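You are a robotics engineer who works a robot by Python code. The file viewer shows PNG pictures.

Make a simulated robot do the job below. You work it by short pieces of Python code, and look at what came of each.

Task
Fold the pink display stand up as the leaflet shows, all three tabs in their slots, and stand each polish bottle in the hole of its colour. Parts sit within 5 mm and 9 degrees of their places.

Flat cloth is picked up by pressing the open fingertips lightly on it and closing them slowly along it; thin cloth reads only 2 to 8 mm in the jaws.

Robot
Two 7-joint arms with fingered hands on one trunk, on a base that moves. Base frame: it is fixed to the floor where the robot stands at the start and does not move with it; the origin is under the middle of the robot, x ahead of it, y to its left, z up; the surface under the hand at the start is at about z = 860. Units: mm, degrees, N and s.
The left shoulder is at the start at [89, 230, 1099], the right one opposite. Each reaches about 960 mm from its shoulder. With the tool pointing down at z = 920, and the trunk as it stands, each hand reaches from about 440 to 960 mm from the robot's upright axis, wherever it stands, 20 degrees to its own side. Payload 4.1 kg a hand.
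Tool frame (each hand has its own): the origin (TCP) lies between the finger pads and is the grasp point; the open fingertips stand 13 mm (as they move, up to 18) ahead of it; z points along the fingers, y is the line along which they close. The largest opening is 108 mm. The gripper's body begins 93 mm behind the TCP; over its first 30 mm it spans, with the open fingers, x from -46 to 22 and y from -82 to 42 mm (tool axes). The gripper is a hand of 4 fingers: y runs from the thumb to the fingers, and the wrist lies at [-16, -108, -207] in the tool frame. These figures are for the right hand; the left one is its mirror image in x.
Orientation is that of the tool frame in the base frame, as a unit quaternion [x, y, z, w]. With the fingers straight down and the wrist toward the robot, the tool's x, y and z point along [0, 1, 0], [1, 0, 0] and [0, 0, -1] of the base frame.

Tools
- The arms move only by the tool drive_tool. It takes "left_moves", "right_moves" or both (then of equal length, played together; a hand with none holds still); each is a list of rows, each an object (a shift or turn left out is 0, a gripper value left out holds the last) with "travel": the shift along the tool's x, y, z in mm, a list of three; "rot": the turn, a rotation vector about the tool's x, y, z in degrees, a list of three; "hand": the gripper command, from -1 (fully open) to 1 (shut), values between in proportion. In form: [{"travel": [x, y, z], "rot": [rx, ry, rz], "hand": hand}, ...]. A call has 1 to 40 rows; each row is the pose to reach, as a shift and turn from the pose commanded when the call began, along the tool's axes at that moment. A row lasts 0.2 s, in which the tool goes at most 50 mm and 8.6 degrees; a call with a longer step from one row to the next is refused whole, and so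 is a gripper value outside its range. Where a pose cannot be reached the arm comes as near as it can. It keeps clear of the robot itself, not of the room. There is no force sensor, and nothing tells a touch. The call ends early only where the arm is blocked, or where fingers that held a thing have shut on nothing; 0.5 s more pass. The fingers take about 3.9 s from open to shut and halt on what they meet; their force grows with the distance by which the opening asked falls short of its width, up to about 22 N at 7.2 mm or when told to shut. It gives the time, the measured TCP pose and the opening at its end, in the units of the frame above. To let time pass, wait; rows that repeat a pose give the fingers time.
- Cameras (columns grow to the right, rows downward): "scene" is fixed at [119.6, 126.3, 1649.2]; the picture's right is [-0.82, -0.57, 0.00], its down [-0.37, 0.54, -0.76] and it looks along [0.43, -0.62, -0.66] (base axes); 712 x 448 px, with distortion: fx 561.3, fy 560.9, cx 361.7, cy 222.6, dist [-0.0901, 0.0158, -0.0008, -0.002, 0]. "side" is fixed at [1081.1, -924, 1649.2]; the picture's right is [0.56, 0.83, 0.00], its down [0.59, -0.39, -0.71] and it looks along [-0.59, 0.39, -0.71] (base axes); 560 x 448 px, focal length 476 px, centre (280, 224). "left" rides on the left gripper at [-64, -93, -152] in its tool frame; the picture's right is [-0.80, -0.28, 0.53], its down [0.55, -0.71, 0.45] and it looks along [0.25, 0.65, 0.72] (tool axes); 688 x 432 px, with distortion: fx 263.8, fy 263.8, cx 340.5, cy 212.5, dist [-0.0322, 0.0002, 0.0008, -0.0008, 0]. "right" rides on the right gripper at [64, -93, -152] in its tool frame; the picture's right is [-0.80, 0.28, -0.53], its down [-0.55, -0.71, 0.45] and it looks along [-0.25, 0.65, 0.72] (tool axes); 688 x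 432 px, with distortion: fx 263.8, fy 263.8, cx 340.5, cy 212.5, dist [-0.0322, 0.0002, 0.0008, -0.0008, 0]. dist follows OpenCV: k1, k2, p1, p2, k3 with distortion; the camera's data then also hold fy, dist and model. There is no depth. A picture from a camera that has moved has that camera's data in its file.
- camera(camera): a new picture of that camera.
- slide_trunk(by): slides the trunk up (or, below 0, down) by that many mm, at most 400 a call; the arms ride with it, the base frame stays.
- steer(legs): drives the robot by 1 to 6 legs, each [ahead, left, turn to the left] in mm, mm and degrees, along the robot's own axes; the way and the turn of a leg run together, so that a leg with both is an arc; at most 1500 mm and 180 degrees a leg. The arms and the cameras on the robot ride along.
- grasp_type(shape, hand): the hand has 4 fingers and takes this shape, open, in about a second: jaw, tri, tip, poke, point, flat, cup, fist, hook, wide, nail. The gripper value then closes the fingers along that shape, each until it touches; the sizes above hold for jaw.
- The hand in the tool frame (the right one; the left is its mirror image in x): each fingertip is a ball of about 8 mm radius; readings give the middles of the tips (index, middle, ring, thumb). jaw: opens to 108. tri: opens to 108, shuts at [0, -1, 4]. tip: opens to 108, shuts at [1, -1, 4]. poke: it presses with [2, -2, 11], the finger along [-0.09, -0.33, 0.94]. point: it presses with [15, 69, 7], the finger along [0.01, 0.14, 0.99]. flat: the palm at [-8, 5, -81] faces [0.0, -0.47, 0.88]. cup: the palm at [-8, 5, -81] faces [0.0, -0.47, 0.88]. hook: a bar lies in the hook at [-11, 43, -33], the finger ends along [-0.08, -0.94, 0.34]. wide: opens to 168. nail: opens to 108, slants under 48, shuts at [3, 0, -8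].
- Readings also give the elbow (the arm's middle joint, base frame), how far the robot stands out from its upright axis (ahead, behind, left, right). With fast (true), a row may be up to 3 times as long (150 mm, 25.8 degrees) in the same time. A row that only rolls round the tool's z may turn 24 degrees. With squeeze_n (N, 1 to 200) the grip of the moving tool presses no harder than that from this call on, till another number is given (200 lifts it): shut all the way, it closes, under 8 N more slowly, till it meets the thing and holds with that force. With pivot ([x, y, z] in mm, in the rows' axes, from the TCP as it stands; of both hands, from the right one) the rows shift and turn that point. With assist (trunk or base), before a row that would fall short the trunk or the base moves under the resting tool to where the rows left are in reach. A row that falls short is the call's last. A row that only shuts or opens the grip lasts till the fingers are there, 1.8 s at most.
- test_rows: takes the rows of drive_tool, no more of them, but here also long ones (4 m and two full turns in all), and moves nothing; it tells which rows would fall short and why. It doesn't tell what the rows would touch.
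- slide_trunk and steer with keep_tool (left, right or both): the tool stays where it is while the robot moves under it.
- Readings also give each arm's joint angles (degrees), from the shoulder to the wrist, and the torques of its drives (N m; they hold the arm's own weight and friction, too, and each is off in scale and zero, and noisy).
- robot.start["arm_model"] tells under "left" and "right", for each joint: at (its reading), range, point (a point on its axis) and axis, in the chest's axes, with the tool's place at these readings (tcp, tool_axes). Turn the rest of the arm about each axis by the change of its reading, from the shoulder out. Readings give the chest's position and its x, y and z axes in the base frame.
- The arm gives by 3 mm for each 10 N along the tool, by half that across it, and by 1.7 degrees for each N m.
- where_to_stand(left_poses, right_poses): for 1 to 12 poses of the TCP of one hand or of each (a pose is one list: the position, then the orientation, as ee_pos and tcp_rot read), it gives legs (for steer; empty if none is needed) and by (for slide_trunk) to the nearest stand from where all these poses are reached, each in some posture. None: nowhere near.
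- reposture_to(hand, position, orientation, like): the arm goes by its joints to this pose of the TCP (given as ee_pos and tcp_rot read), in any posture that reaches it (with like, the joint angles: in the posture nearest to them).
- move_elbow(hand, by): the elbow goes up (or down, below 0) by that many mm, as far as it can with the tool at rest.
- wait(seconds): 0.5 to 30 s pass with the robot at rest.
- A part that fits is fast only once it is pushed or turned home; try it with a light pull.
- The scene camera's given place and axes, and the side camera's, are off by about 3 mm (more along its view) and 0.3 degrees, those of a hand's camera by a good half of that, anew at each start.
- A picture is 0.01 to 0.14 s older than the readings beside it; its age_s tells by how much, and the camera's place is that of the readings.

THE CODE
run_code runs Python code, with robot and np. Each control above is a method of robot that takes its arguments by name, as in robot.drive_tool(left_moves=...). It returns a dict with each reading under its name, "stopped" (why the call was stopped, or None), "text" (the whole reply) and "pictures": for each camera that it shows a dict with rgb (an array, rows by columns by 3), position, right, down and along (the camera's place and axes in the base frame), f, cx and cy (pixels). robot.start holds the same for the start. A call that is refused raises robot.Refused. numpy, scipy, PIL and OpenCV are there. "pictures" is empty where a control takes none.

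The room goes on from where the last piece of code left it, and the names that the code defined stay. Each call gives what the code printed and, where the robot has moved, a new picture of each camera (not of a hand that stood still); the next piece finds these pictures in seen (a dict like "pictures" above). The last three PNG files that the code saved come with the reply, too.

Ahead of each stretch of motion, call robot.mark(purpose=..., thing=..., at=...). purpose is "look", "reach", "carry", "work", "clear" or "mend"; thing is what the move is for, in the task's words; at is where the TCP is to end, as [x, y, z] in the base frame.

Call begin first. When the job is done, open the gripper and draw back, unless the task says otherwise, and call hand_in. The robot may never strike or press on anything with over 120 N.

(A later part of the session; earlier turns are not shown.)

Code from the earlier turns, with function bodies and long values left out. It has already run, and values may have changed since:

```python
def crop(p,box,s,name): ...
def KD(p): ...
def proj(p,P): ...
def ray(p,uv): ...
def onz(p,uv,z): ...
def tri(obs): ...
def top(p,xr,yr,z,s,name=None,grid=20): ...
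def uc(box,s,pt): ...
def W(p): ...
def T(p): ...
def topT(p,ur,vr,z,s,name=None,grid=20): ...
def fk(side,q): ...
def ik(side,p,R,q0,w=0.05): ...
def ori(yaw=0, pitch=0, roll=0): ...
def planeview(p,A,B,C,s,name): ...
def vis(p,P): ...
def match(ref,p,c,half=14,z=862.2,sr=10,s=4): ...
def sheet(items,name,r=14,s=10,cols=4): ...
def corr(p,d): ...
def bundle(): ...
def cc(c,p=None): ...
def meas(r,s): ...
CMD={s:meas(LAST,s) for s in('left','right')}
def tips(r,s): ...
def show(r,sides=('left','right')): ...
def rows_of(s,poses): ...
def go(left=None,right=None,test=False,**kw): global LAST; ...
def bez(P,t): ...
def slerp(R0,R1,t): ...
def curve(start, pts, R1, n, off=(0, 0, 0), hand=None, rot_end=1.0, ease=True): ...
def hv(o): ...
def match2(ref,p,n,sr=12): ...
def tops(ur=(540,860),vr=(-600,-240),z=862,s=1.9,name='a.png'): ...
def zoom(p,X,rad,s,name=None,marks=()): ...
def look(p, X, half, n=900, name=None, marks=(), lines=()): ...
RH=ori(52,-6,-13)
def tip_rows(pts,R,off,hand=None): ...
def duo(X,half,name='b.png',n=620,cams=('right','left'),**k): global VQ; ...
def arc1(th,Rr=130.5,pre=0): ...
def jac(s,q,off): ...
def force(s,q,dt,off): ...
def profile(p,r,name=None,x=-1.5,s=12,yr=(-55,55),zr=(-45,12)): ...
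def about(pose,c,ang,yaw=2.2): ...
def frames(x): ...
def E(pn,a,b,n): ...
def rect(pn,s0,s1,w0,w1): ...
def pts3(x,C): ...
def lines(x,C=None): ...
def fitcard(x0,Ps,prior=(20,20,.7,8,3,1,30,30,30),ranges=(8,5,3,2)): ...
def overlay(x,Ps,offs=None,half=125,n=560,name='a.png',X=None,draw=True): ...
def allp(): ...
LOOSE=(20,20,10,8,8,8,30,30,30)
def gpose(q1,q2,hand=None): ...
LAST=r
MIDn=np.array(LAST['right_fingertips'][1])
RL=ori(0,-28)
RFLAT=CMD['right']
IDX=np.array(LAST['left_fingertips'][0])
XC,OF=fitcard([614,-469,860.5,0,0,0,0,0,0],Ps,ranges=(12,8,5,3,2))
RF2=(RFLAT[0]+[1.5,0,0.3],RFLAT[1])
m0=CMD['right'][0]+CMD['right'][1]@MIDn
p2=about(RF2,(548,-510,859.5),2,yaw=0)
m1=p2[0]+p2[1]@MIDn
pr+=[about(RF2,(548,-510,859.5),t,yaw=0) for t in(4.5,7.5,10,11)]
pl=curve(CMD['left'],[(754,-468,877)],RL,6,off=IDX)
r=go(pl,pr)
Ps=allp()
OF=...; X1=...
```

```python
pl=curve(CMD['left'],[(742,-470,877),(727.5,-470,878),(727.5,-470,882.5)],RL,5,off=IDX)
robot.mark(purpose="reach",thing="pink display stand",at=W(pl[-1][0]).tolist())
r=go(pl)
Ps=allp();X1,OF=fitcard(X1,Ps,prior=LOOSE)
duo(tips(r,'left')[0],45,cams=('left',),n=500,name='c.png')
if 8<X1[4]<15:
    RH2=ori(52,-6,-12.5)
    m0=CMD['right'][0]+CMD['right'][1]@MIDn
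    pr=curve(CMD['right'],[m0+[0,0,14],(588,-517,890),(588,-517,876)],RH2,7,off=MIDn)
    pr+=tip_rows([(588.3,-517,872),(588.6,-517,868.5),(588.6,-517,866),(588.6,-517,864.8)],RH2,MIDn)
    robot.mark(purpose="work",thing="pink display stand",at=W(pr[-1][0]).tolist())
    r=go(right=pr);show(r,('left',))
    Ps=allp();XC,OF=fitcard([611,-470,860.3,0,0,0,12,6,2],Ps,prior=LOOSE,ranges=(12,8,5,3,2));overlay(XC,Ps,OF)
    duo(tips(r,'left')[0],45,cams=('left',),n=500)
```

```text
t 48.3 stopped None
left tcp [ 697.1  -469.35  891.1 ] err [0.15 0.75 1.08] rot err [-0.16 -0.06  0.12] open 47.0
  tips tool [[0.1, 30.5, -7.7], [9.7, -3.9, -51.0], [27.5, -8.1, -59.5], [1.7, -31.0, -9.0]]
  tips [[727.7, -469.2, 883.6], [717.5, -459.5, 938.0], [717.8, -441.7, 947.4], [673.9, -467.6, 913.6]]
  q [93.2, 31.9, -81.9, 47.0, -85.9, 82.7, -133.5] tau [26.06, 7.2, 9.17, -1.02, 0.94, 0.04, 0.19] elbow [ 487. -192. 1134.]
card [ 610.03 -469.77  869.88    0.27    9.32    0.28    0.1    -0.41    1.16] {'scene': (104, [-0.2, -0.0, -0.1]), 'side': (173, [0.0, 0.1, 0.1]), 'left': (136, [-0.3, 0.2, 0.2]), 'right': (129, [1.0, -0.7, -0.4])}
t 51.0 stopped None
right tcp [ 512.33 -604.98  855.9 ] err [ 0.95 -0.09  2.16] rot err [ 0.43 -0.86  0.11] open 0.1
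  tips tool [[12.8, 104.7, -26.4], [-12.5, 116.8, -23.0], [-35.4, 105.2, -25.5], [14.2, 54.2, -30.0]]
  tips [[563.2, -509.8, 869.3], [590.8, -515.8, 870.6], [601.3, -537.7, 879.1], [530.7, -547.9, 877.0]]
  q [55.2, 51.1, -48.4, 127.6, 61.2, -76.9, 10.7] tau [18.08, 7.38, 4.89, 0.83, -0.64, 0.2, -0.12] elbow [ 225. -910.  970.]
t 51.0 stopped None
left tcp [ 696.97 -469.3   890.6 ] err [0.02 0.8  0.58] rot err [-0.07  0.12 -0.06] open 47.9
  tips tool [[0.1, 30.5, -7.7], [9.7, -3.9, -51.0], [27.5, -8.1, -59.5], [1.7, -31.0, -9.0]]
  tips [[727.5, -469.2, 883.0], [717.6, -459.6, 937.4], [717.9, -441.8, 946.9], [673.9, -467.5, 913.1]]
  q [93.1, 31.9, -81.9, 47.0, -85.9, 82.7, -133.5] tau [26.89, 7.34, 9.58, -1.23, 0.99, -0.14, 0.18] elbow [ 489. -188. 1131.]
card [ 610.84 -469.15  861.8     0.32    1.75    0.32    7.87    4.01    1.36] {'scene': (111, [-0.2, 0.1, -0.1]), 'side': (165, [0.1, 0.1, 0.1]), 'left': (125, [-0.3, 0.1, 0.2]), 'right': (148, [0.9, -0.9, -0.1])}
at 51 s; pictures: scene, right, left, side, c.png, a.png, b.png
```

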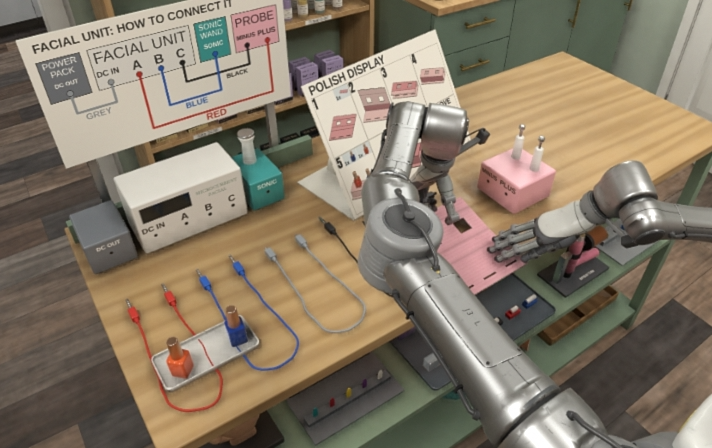

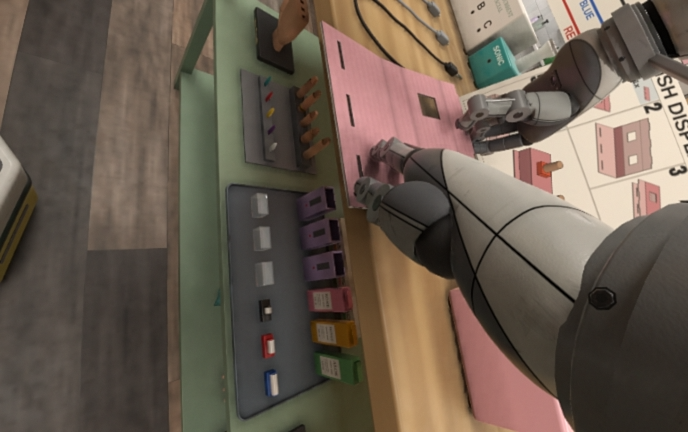

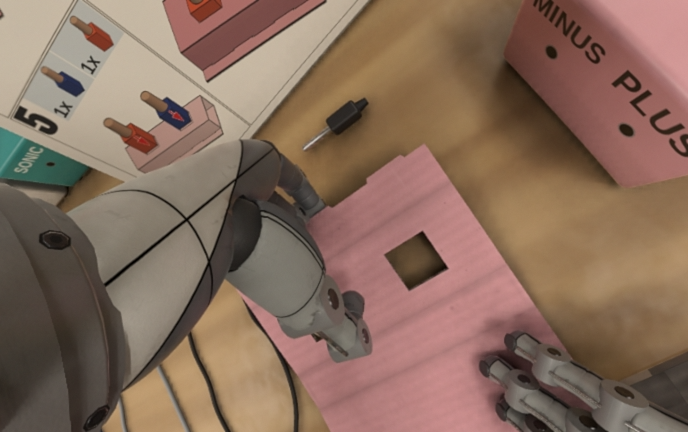

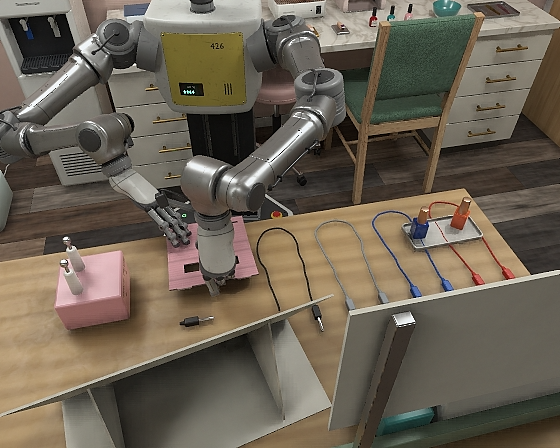

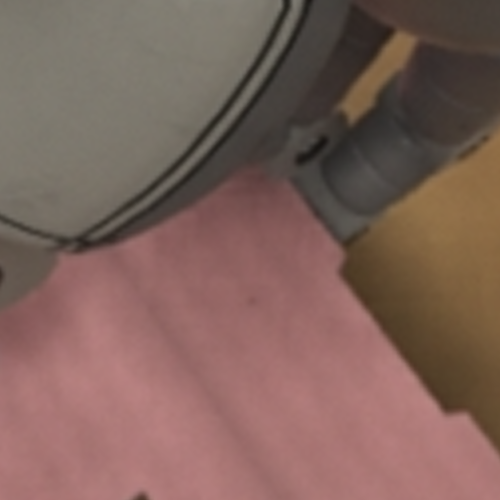

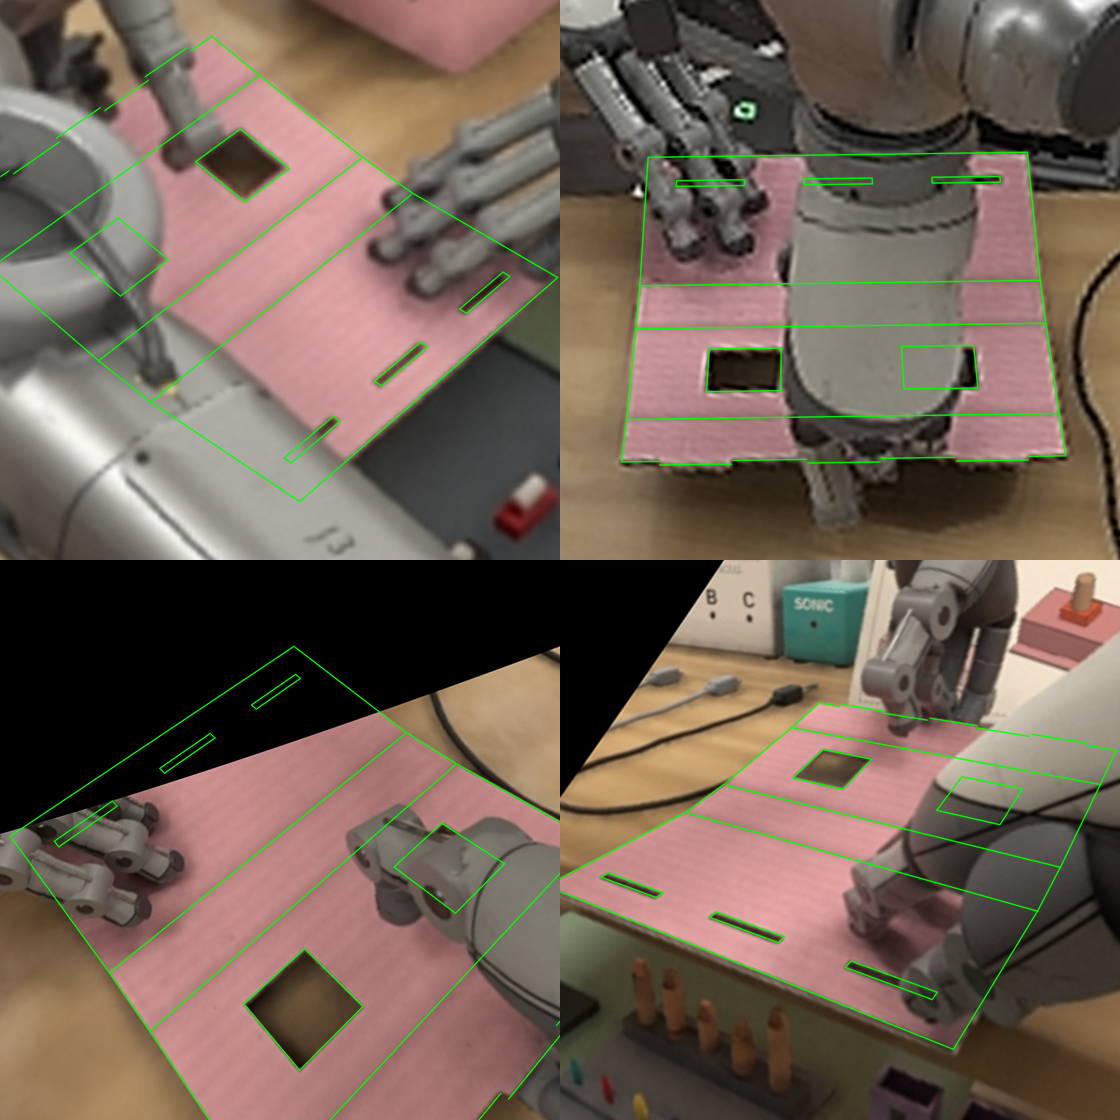

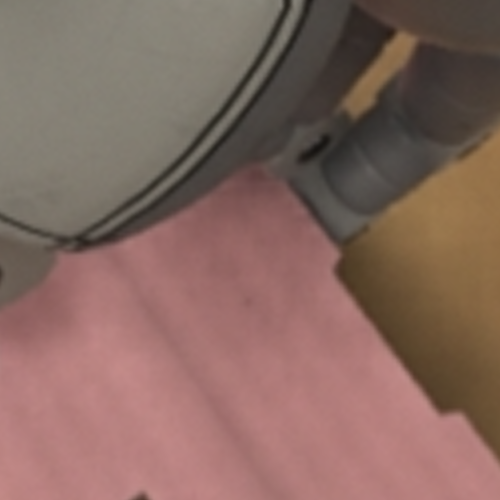

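```python
m=CMD['right'][0]+CMD['right'][1]@MIDn
RH3=ori(52,-7,-9.5)
pr=curve(CMD['right'],[m+[-.8,0,-3]],RH3,4,off=MIDn)
def polar(c,r_,a,v=-470): return np.array([c[0]+r_*np.cos(np.radians(a)),v,c[1]+r_*np.sin(np.radians(a))])
def tp_(P,R,off=None,hand=None): return (np.array(P,float)-R@(IDX if off is None else off),R,hand)
c1=(610.8,860.3)
pl=[tp_(polar(c1,r_,a),ori(0,p_)) for a,r_,p_ in[(11.3,118.8,-28),(13.5,118.6,-28),(17,118.2,-28),(21.5,117.6,-27),(26.5,117,-25),(31.5,116.4,-23),(36,115.8,-21),(39.5,115.3,-19),(41.5,115,-18)]]
robot.mark(purpose="work",thing="pink display stand",at=W(pl[-1][0]).tolist())
r=go(pl,pr,squeeze_n=200)
Ps=allp()
for g in([0,36,13,2],[0,42,5,1],[3,28,20,3]):
    XC,OF=fitcard([610,-469.5,860.3+g[0],0,g[0],0,*g[1:]],Ps,prior=LOOSE,ranges=(12,8,5,3,2))
overlay(XC,Ps,OF)
duo(tips(r,'left')[0],45,cams=('left','side'),n=500)
```

```text
t 53.2 stopped None
left tcp [ 663.9  -469.35  939.6 ] err [-1.65  0.75  1.  ] rot err [0.   0.03 0.21] open 47.2
  tips tool [[0.1, 30.5, -7.7], [8.7, -4.1, -50.8], [27.5, -8.1, -59.5], [1.7, -31.0, -9.0]]
  tips [[695.3, -469.1, 937.5], [675.7, -460.6, 989.2], [674.5, -441.8, 998.7], [637.2, -467.8, 957.8]]
  q [98.5, 39.4, -82.5, 66.6, -91.5, 80.8, -119.2] tau [24.58, 5.86, 10.58, -0.39, 1.37, -0.07, 0.2] elbow [ 477. -154. 1182.]
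right tcp [ 510.09 -603.59  856.1 ] err [0.53 0.66 2.94] rot err [ 1.07 -1.21 -0.02] open 0.1
  tips tool [[13.1, 104.0, -26.8], [-12.3, 115.2, -20.2], [-35.4, 105.2, -25.5], [14.2, 54.2, -30.0]]
  tips [[561.6, -509.5, 870.4], [588.9, -517.0, 867.1], [600.5, -537.6, 877.2], [529.9, -547.3, 878.0]]
  q [55.6, 51.0, -47.5, 126.4, 64.7, -77.0, 10.9] tau [17.12, 7.82, 4.24, 0.87, -0.39, -0.55, -0.16] elbow [ 227. -912.  972.]
card [ 609.23 -469.32  859.29    0.64    0.07    0.35   35.3    11.6     2.79] {'scene': (138, [-0.3, -0.0, -0.1]), 'side': (77, [0.2, 0.3, -0.1]), 'left': (131, [-0.1, -0.9, 0.4]), 'right': (167, [0.9, -0.5, 0.5])}
card [ 609.25 -469.32  859.31    0.62    0.12    0.33   35.25   11.64    2.59] {'scene': (139, [-0.3, -0.0, -0.1]), 'side': (77, [0.2, 0.3, -0.1]), 'left': (131, [-0.2, -0.9, 0.4]), 'right': (167, [0.9, -0.5, 0.5])}
card [ 609.23 -469.32  859.29    0.63    0.08    0.33   35.27   11.6     2.83] {'scene': (138, [-0.3, -0.0, -0.1]), 'side': (77, [0.2, 0.3, -0.1]), 'left': (131, [-0.2, -0.9, 0.4]), 'right': (167, [0.9, -0.5, 0.5])}
at 53 s; pictures: scene, right, left, side, a.png, b.png
```

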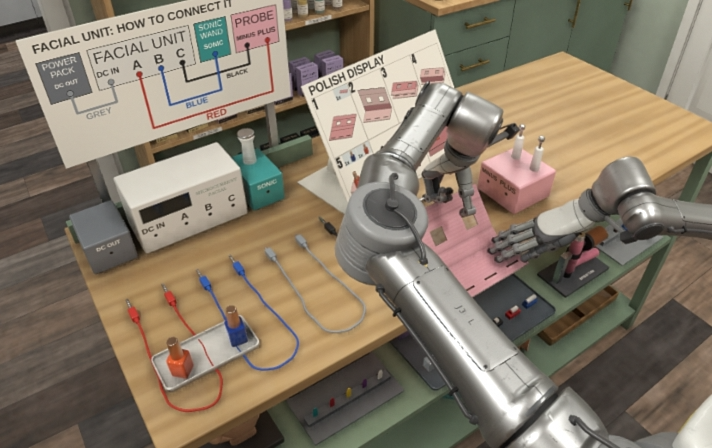

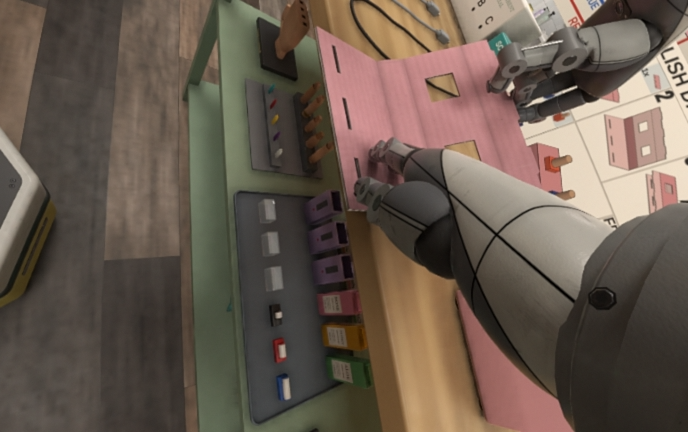

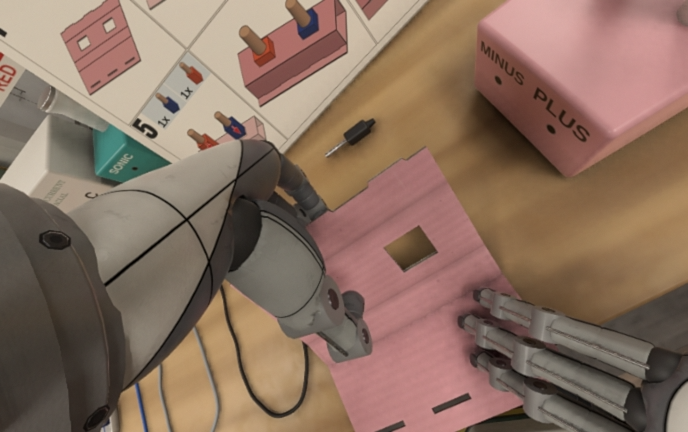

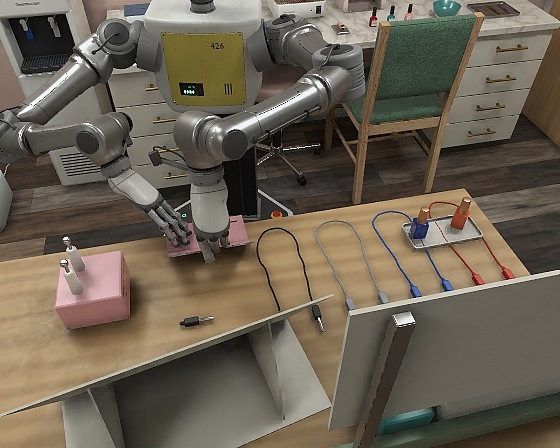

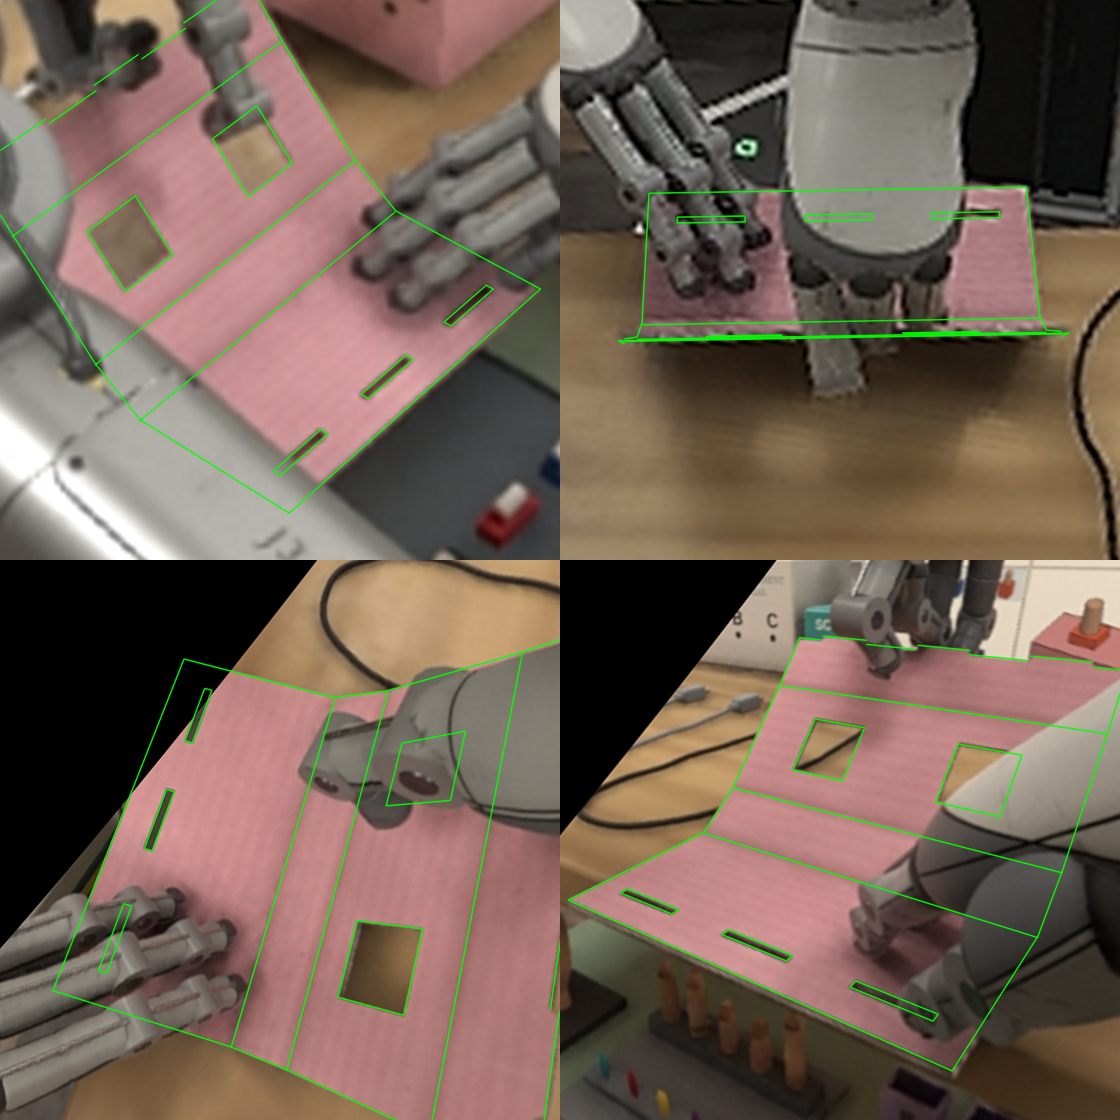

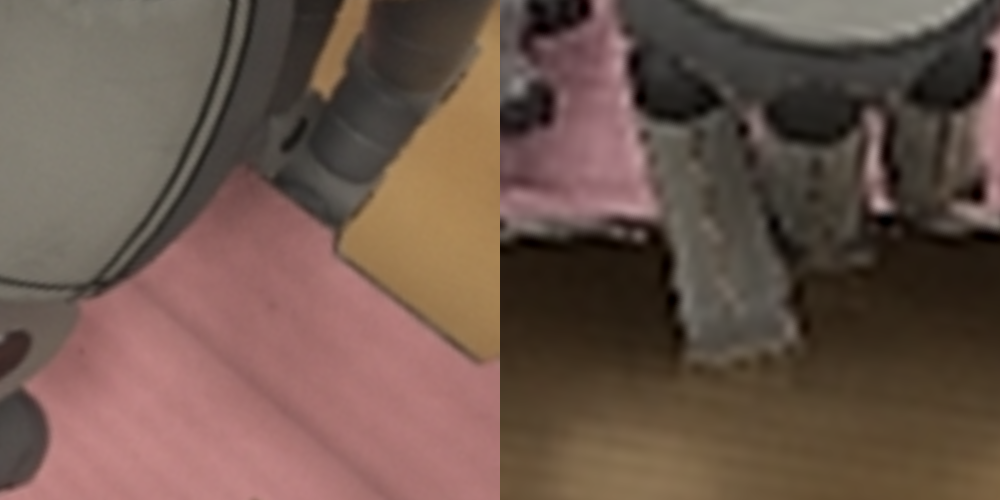

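```python
XC[2]=860.0;XC[4:6]=0
o,R=frames(XC)[3];print(R.T@(tips(LAST,'left')[0]-o),R.T@(CMD['left'][0]+CMD['left'][1]@IDX-o))
def onpanel(q,pn,loc,x=None):
    x=np.array(XC if x is None else x,float);x[6:9]=q;o,R=frames(x)[pn];return o+R@np.array(loc,float)
pl=[tp_(onpanel((a,b,2.8),3,(s_,-1.5,-n_)),ori(y_,p_)) for a,b,s_,n_,p_,y_ in[(37.5,11.6,19,10.5,-17,0),(42.5,11.6,18.5,10.3,-15,0),(50,11.6,18,10,-13,-1),(58,11.6,17.5,9.5,-11,-2),(66,11.6,17,9,-9,-3),(74,11.6,16.5,9,-7,-4),(82,11.6,16,9,-6,-6),(88,12,16,9,-5,-7),(92,14,16,9,-5,-8),(94,17,16,9,-5,-9),(94.5,19,16,9,-5,-9)]]
robot.mark(purpose="work",thing="pink display stand",at=W(pl[-1][0]).tolist())
r=go(pl);show(r,('right',))
Ps=allp()
def multi(gs,base=None):
    global XC,OF
    b=XC[:6].copy() if base is None else base
    for g in gs: XC,OF=fitcard([*b,*g],Ps,prior=LOOSE,ranges=(12,8,5,3,2))
    overlay(XC,Ps,OF)
multi([(88,27,3),(94,19,3)])
```

```text
[18.31 -0.76 -4.52] [18.62 -1.64 -6.4 ]
t 56.6 stopped None
left tcp [ 548.23 -465.77  965.6 ] err [-2.36  0.6   0.39] rot err [-0.3  -0.16  0.17] open 46.5
  tips tool [[-0.2, 29.8, -8.3], [8.7, -4.1, -50.8], [27.5, -8.1, -59.5], [1.7, -31.0, -9.0]]
  tips [[578.2, -470.6, 971.4], [549.8, -457.0, 1016.5], [549.4, -437.8, 1025.4], [518.7, -459.4, 977.1]]
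  q [104.5, 47.9, -82.0, 101.1, -101.5, 79.5, -98.5] tau [20.38, 4.3, 10.76, -1.48, 0.55, -0.26, 0.26] elbow [ 459. -106. 1233.]
t 56.6 stopped None
right tcp [ 508.4  -601.99  855.5 ] err [-1.15  2.26  2.34] rot err [ 0.93 -1.26  0.39] open 0.1
  tips tool [[13.4, 104.3, -26.8], [-13.0, 115.2, -22.2], [-33.9, 104.3, -23.1], [14.2, 54.2, -30.0]]
  tips [[559.1, -507.1, 869.5], [587.0, -514.9, 868.5], [596.8, -535.6, 874.0], [527.8, -545.5, 877.3]]
  q [55.6, 51.0, -47.6, 126.3, 64.9, -76.9, 10.4] tau [18.57, 7.9, 5.23, -0.33, -0.82, -0.35, -0.02] elbow [ 227. -912.  972.]
card [ 608.88 -468.07  859.66    1.89   -0.15    0.24  102.2     9.      3.16] {'scene': (149, [0.0, 0.4, -0.2]), 'side': (181, [-0.1, -0.2, 0.3]), 'left': (135, [-0.6, -1.3, -1.4]), 'right': (164, [0.9, -0.2, 0.5])}
card [ 608.9  -468.07  859.67    1.88   -0.17    0.24  102.22    9.01    3.12] {'scene': (150, [0.0, 0.4, -0.2]), 'side': (181, [-0.1, -0.2, 0.3]), 'left': (135, [-0.6, -1.3, -1.4]), 'right': (164, [0.9, -0.2, 0.5])}
at 57 s; pictures: scene, left, side, a.png
```

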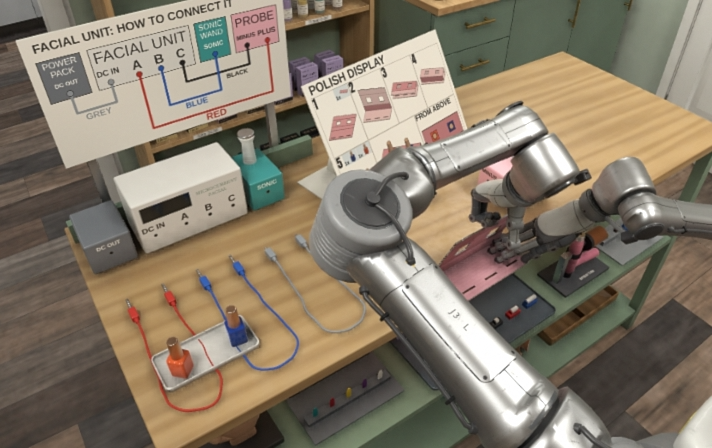

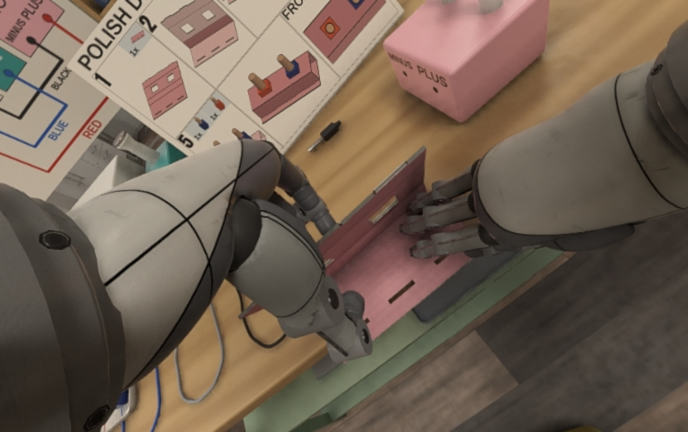

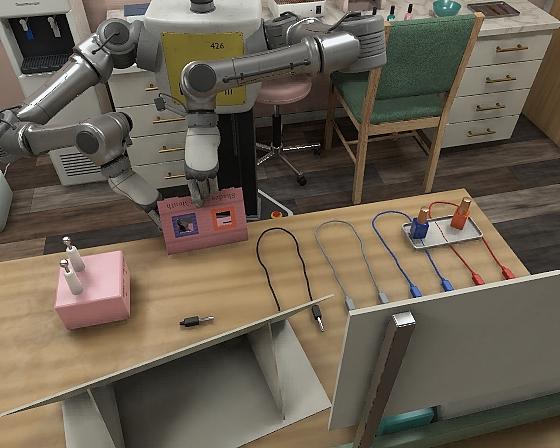

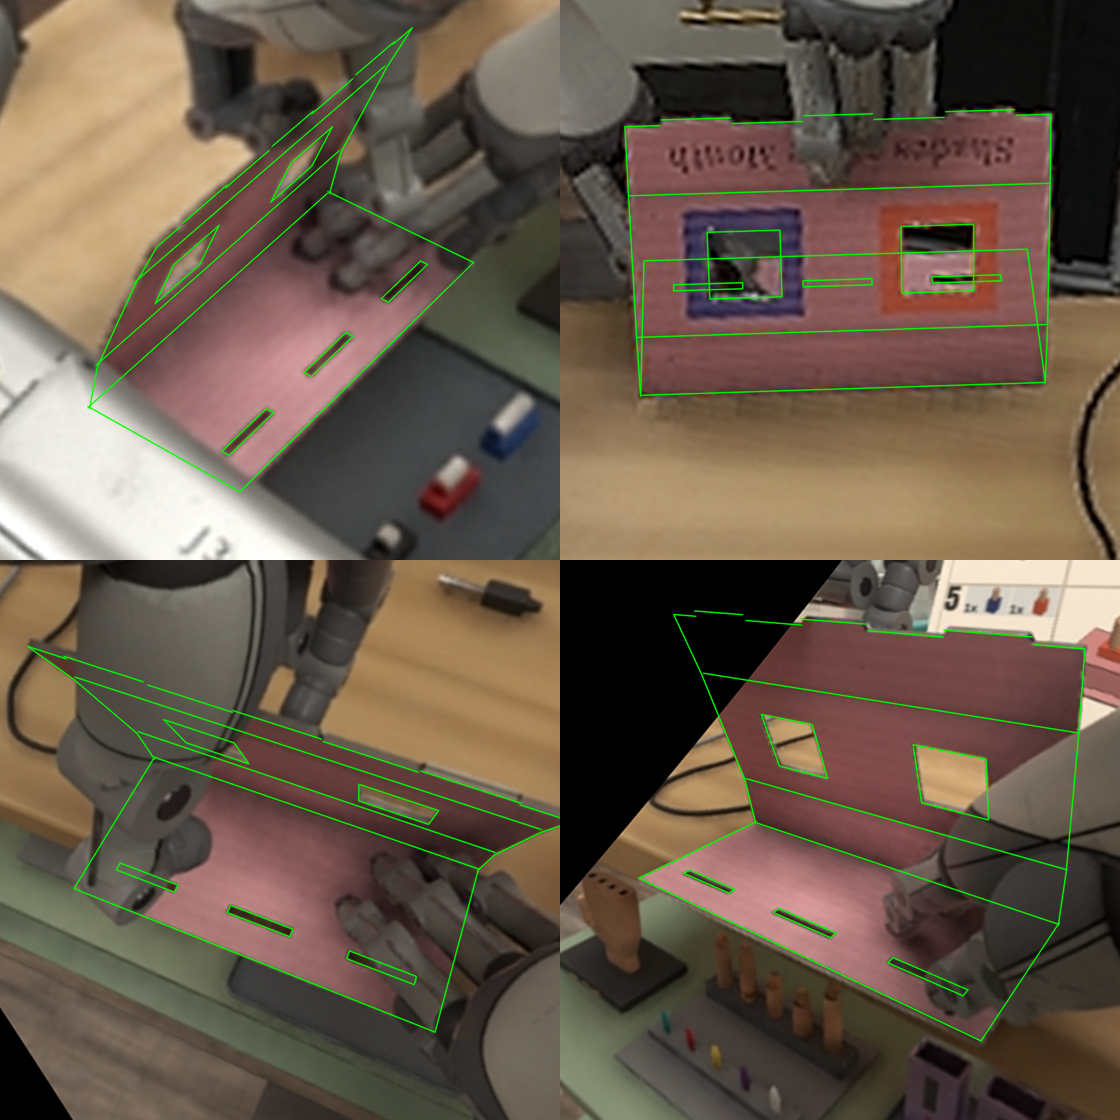

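```python
XC[2]=860.0;XC[4:6]=0
o,R=frames(XC)[3];print(R.T@(tips(LAST,'left')[0]-o),R.T@(CMD['left'][0]+CMD['left'][1]@IDX-o))
pl=[tp_(onpanel((a,b,2.8),3,(s_,-1.5,-n_)),ori(y_,p_)) for a,b,s_,n_,p_,y_ in[(102.5,11,15,7.5,-5,-9.5),(103,15.5,13,7.5,-4,-10),(103.5,21.5,10.5,7.5,-3,-11),(104,28,8,7.5,-2,-12),(104,34,5.5,7.5,-1,-13),(104,38,3.5,7.5,0,-14),(104,39.5,2.5,7.5,0,-14)]]
robot.mark(purpose="work",thing="pink display stand",at=W(pl[-1][0]).tolist())
r=go(pl);show(r,('right',))
Ps=allp();multi([(115,23,2),(105,38,1)])
duo((580,-545,890),60,cams=('left','right'),n=600)
```

```text
[17.44 -1.52 -7.78] [ 15.13  -2.15 -10.06]
t 58.6 stopped None
left tcp [ 516.63 -464.94  930.8 ] err [-3.85 -0.71  1.24] rot err [-0.01  0.16  0.28] open 46.6
  tips tool [[-0.2, 29.8, -8.3], [8.7, -4.1, -50.8], [27.5, -8.1, -59.5], [1.7, -31.0, -9.0]]
  tips [[545.6, -472.2, 939.0], [514.9, -455.5, 981.6], [515.5, -436.3, 990.3], [486.9, -455.9, 939.9]]
  q [103.7, 47.9, -84.2, 111.3, -109.5, 76.8, -91.3] tau [18.09, 4.19, 10.03, -1.53, 0.42, -0.11, 0.21] elbow [ 463. -103. 1225.]
t 58.6 stopped None
right tcp [ 509.89 -602.81  857.5 ] err [0.34 1.44 4.34] rot err [ 1.27 -1.33  0.25] open 0.1
  tips tool [[12.5, 103.9, -25.9], [-8.9, 114.7, -21.4], [-36.3, 104.9, -25.7], [14.2, 54.2, -30.0]]
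  tips [[561.4, -509.1, 871.4], [585.2, -514.1, 869.6], [600.5, -537.2, 879.4], [529.4, -546.5, 879.6]]
  q [55.5, 51.0, -47.5, 126.3, 64.7, -76.7, 10.6] tau [17.81, 8.36, 3.86, -0.36, -0.4, -0.57, -0.08] elbow [ 230. -911.  970.]
card [ 605.76 -465.45  869.64   11.42   12.79    3.27  117.8    16.79  -43.33] {'scene': (40, [0.2, 0.2, -0.0]), 'side': (143, [-0.2, -0.1, 0.2]), 'left': (16, [-1.2, 0.1, -0.6]), 'right': (52, [1.5, -0.6, -0.1])}
card [ 604.57 -465.69  872.31   11.23   15.3     3.89  117.11   17.12  -42.62] {'scene': (33, [0.2, 0.1, 0.0]), 'side': (150, [-0.3, 0.0, 0.2]), 'left': (26, [-0.9, 0.7, -1.3]), 'right': (57, [1.6, -1.5, -0.0])}
at 59 s; pictures: scene, left, side, a.png, b.png
```

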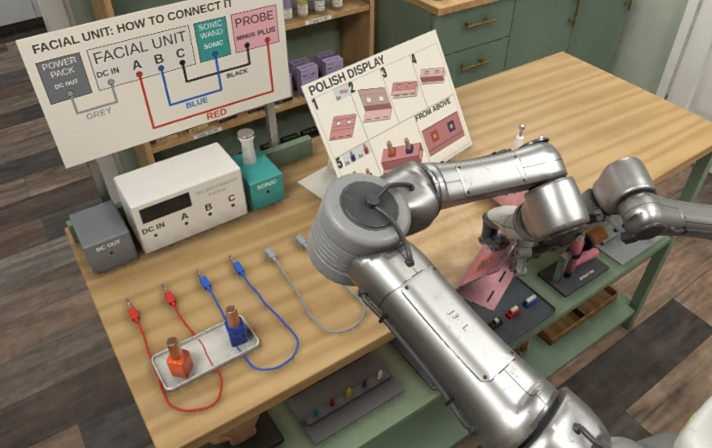

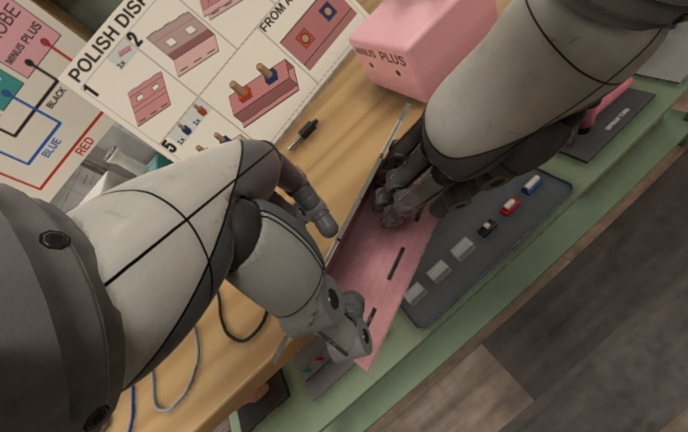

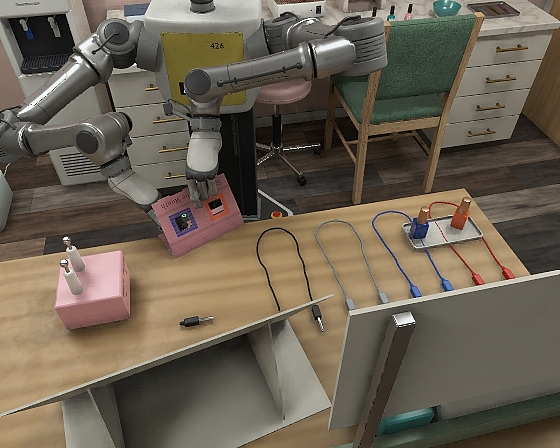

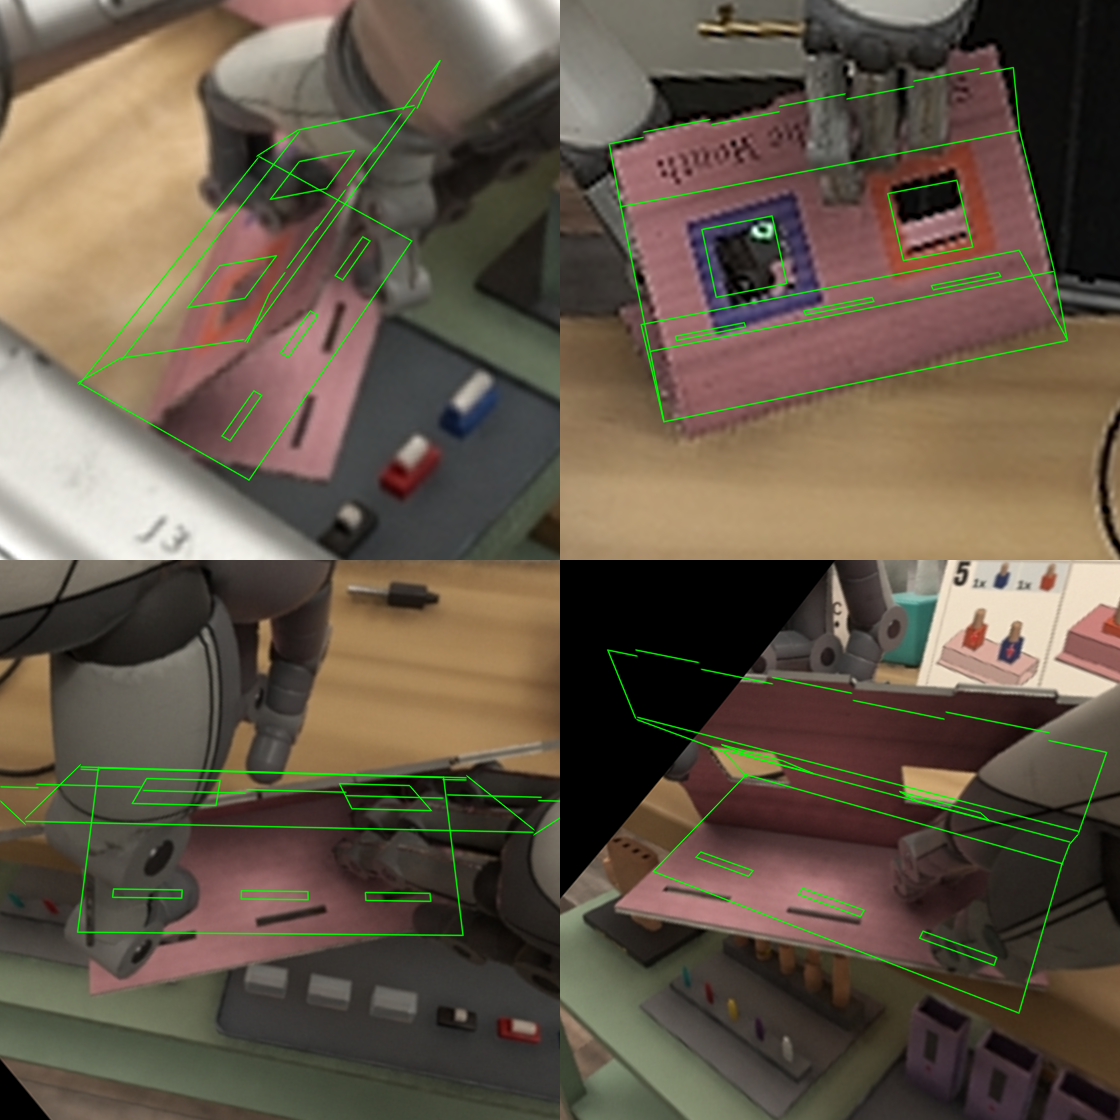

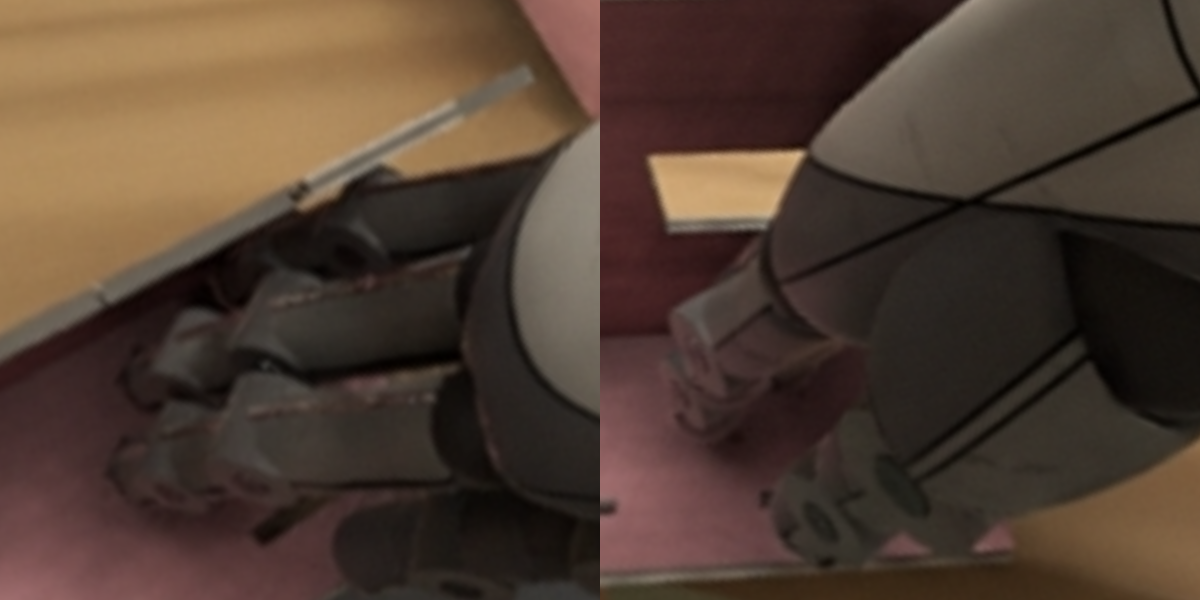

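```python
def score_fit(g,Ps,**k):
    import io,contextlib
    b=io.StringIO()
    with contextlib.redirect_stdout(b): x,o=fitcard(g,Ps,prior=k.get('prior',LOOSE),ranges=(14,10,6,3,2))
    import re
    n=sum(int(v) for v in re.findall(r"': \((\d+)",b.getvalue()));return n,x,o,b.getvalue()
def search(gs,**k):
    global XC,OF
    res=[]
    for g in gs:
        try:res.append(score_fit(g,Ps,**k))
        except Exception as e:pass
    res.sort(key=lambda t:-t[0]);print([t[0] for t in res]);print(res[0][3]);XC,OF=res[0][1:3];overlay(XC,Ps,OF)
search([[u_,-463,860,y_,0,0,a,b,2] for u_,y_ in((594,15),(590,20)) for a,b in((115,15),(107,24),(112,25))])
print(tips(LAST,'right'));o,R=frames(XC)[0];print((tips(LAST,'right')-o)@R)
```

```text
[462, 462, 461, 460, 460, 459]
card [ 589.77 -461.33  859.57   23.38   -0.55    0.22  120.12    8.58    3.99] {'scene': (91, [0.2, 0.3, -0.1]), 'side': (163, [-0.0, -0.1, 0.2]), 'left': (70, [-0.9, -0.9, -0.4]), 'right': (138, [-0.1, -0.3, -0.2])}

[[ 561.37 -509.11  871.42]
 [ 585.18 -514.05  869.64]
 [ 600.46 -537.23  879.38]
 [ 529.38 -546.51  879.65]]
[[-45.14 -32.54  11.54]
 [-25.22 -46.53  10.01]
 [-20.49 -73.83  19.89]
 [-89.42 -54.15  19.43]]
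at 59 s; pictures: a.png
```

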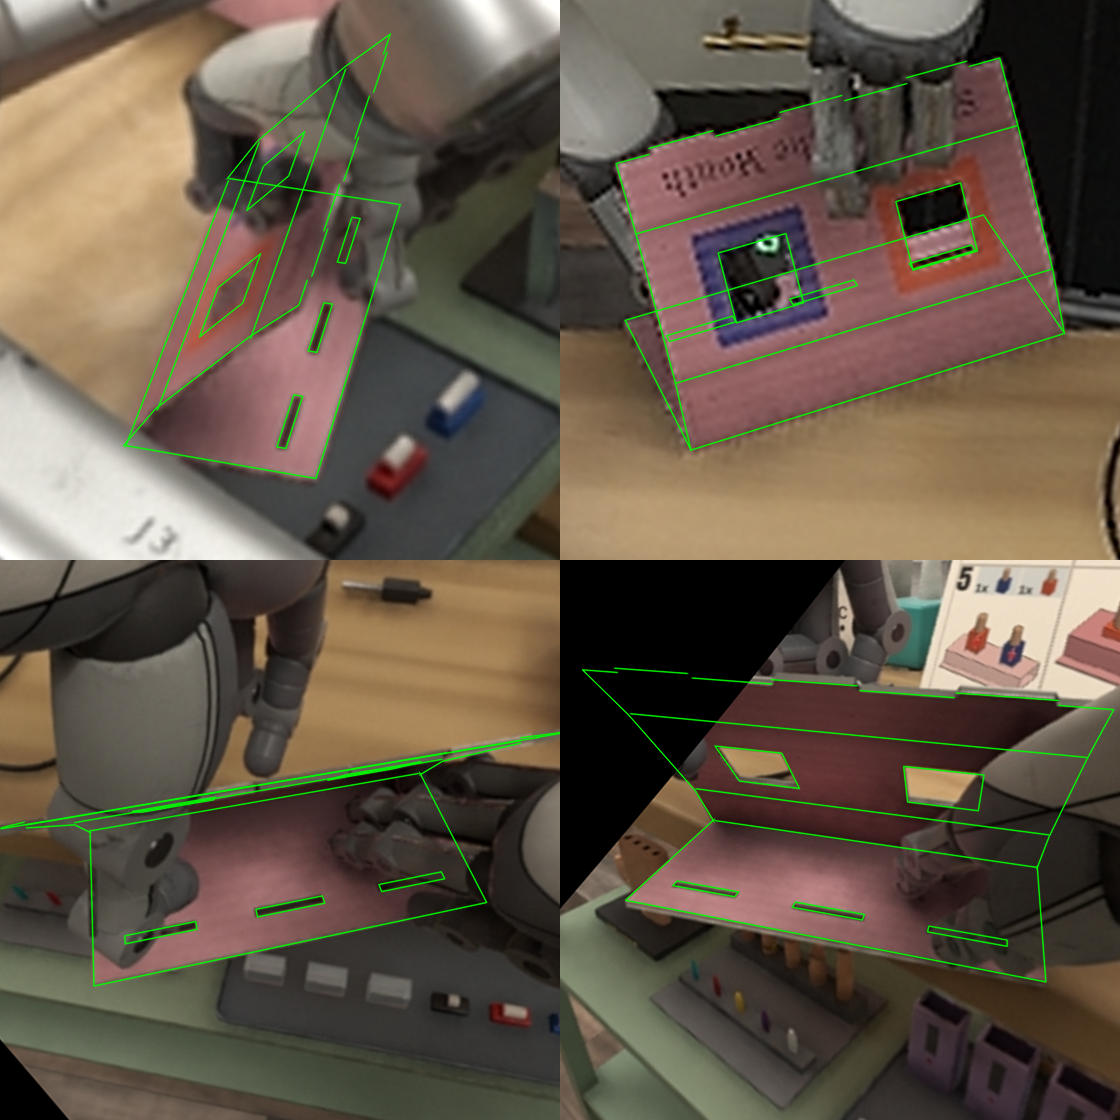

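```python
XC[2]=860.0;XC[4:6]=0
o,R=frames(XC)[3];loc=R.T@(CMD['left'][0]+CMD['left'][1]@IDX-o);print(loc)
pl=[tp_(onpanel((a,b,c_),3,(s_,w_,-n_)),ori(y_,p_)) for a,b,c_,s_,w_,n_,p_,y_ in[(118.5,7.5,3.5,loc[0]+1,loc[1],10,1,-12),(114.5,5,2,loc[0]+4,loc[1],11,3,-7),(110,2,1,loc[0]+9,loc[1]+1,12,5.5,-1),(107,0,0,loc[0]+19,loc[1]+7,17,8,5)]]
pl+=curve(pl[-1],[onpanel((107,0,0),3,(50,52,0))],ori(20,15),4,ease=False)
print([T(W(p[0])).round() for p in pl])
go(pl+[(onpanel((107,0,0),3,(13,52,0)),ori(22,17),None)],test=True)
robot.mark(purpose="mend",thing="pink display stand",at=W(pl[-1][0]).tolist())
r=go(pl);show(r,('right',))
Ps=allp();search([[*XC[:3],y_,0,0,a,0,0] for y_ in(20,24) for a in(100,107,114)])
```

```text
[-12.38   6.4  -11.28]
[array([ 522., -465.,  930.]), array([ 528., -465.,  935.]), array([ 536., -463.,  942.]), array([ 542., -457.,  953.]), array([ 539., -451.,  965.]), array([ 536., -444.,  977.]), array([ 533., -437.,  989.]), array([ 530., -431., 1001.])]
every row is in reach
left fingertips at the last pose, as now bent (base frame): [[375.0, -590.0, 983.0], [330.0, -582.0, 1014.0], [323.0, -564.0, 1021.0], [317.0, -589.0, 966.0]]
t 60.8 stopped None
left tcp [ 526.67 -431.09 1001.9 ] err [-2.88 -0.38  0.85] rot err [ 0.01 -0.12  0.01] open 46.5
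  tips tool [[-0.3, 31.3, -6.9], [8.7, -4.1, -50.8], [27.5, -8.1, -59.5], [1.7, -31.0, -9.0]]
  tips [[553.5, -421.6, 1016.7], [507.5, -428.8, 1049.9], [495.3, -413.2, 1057.2], [495.8, -440.5, 1002.5]]
  q [117.4, 41.2, -90.4, 110.0, -106.8, 101.6, -59.5] tau [17.57, 5.5, 8.83, -3.19, -0.14, 0.55, 0.25] elbow [ 438. -161. 1291.]
t 60.8 stopped None
right tcp [ 509.94 -602.36  857.7 ] err [0.38 1.88 4.54] rot err [ 1.14 -1.41  0.41] open 0.1
  tips tool [[12.5, 103.9, -25.9], [-12.0, 114.0, -19.6], [-35.1, 105.1, -26.4], [14.2, 54.2, -30.0]]
  tips [[561.1, -508.5, 871.5], [587.1, -516.1, 868.6], [599.4, -535.5, 880.0], [529.2, -546.0, 879.7]]
  q [55.6, 51.0, -47.5, 126.3, 64.9, -76.8, 10.3] tau [17.2, 8.71, 4.7, -0.79, -0.56, -0.79, -0.09] elbow [ 227. -911.  970.]
[475, 474, 469, 468, 342, 341]
card [ 590.69 -462.55  859.33   23.72   -0.39    0.2    58.75    0.83   47.7 ] {'scene': (13, [0.2, 0.1, -0.0]), 'side': (123, [0.0, 0.0, 0.1]), 'left': (171, [-0.2, 0.1, -0.1]), 'right': (168, [-0.9, -1.1, -0.4])}
at 61 s; pictures: scene, left, side, a.png
```

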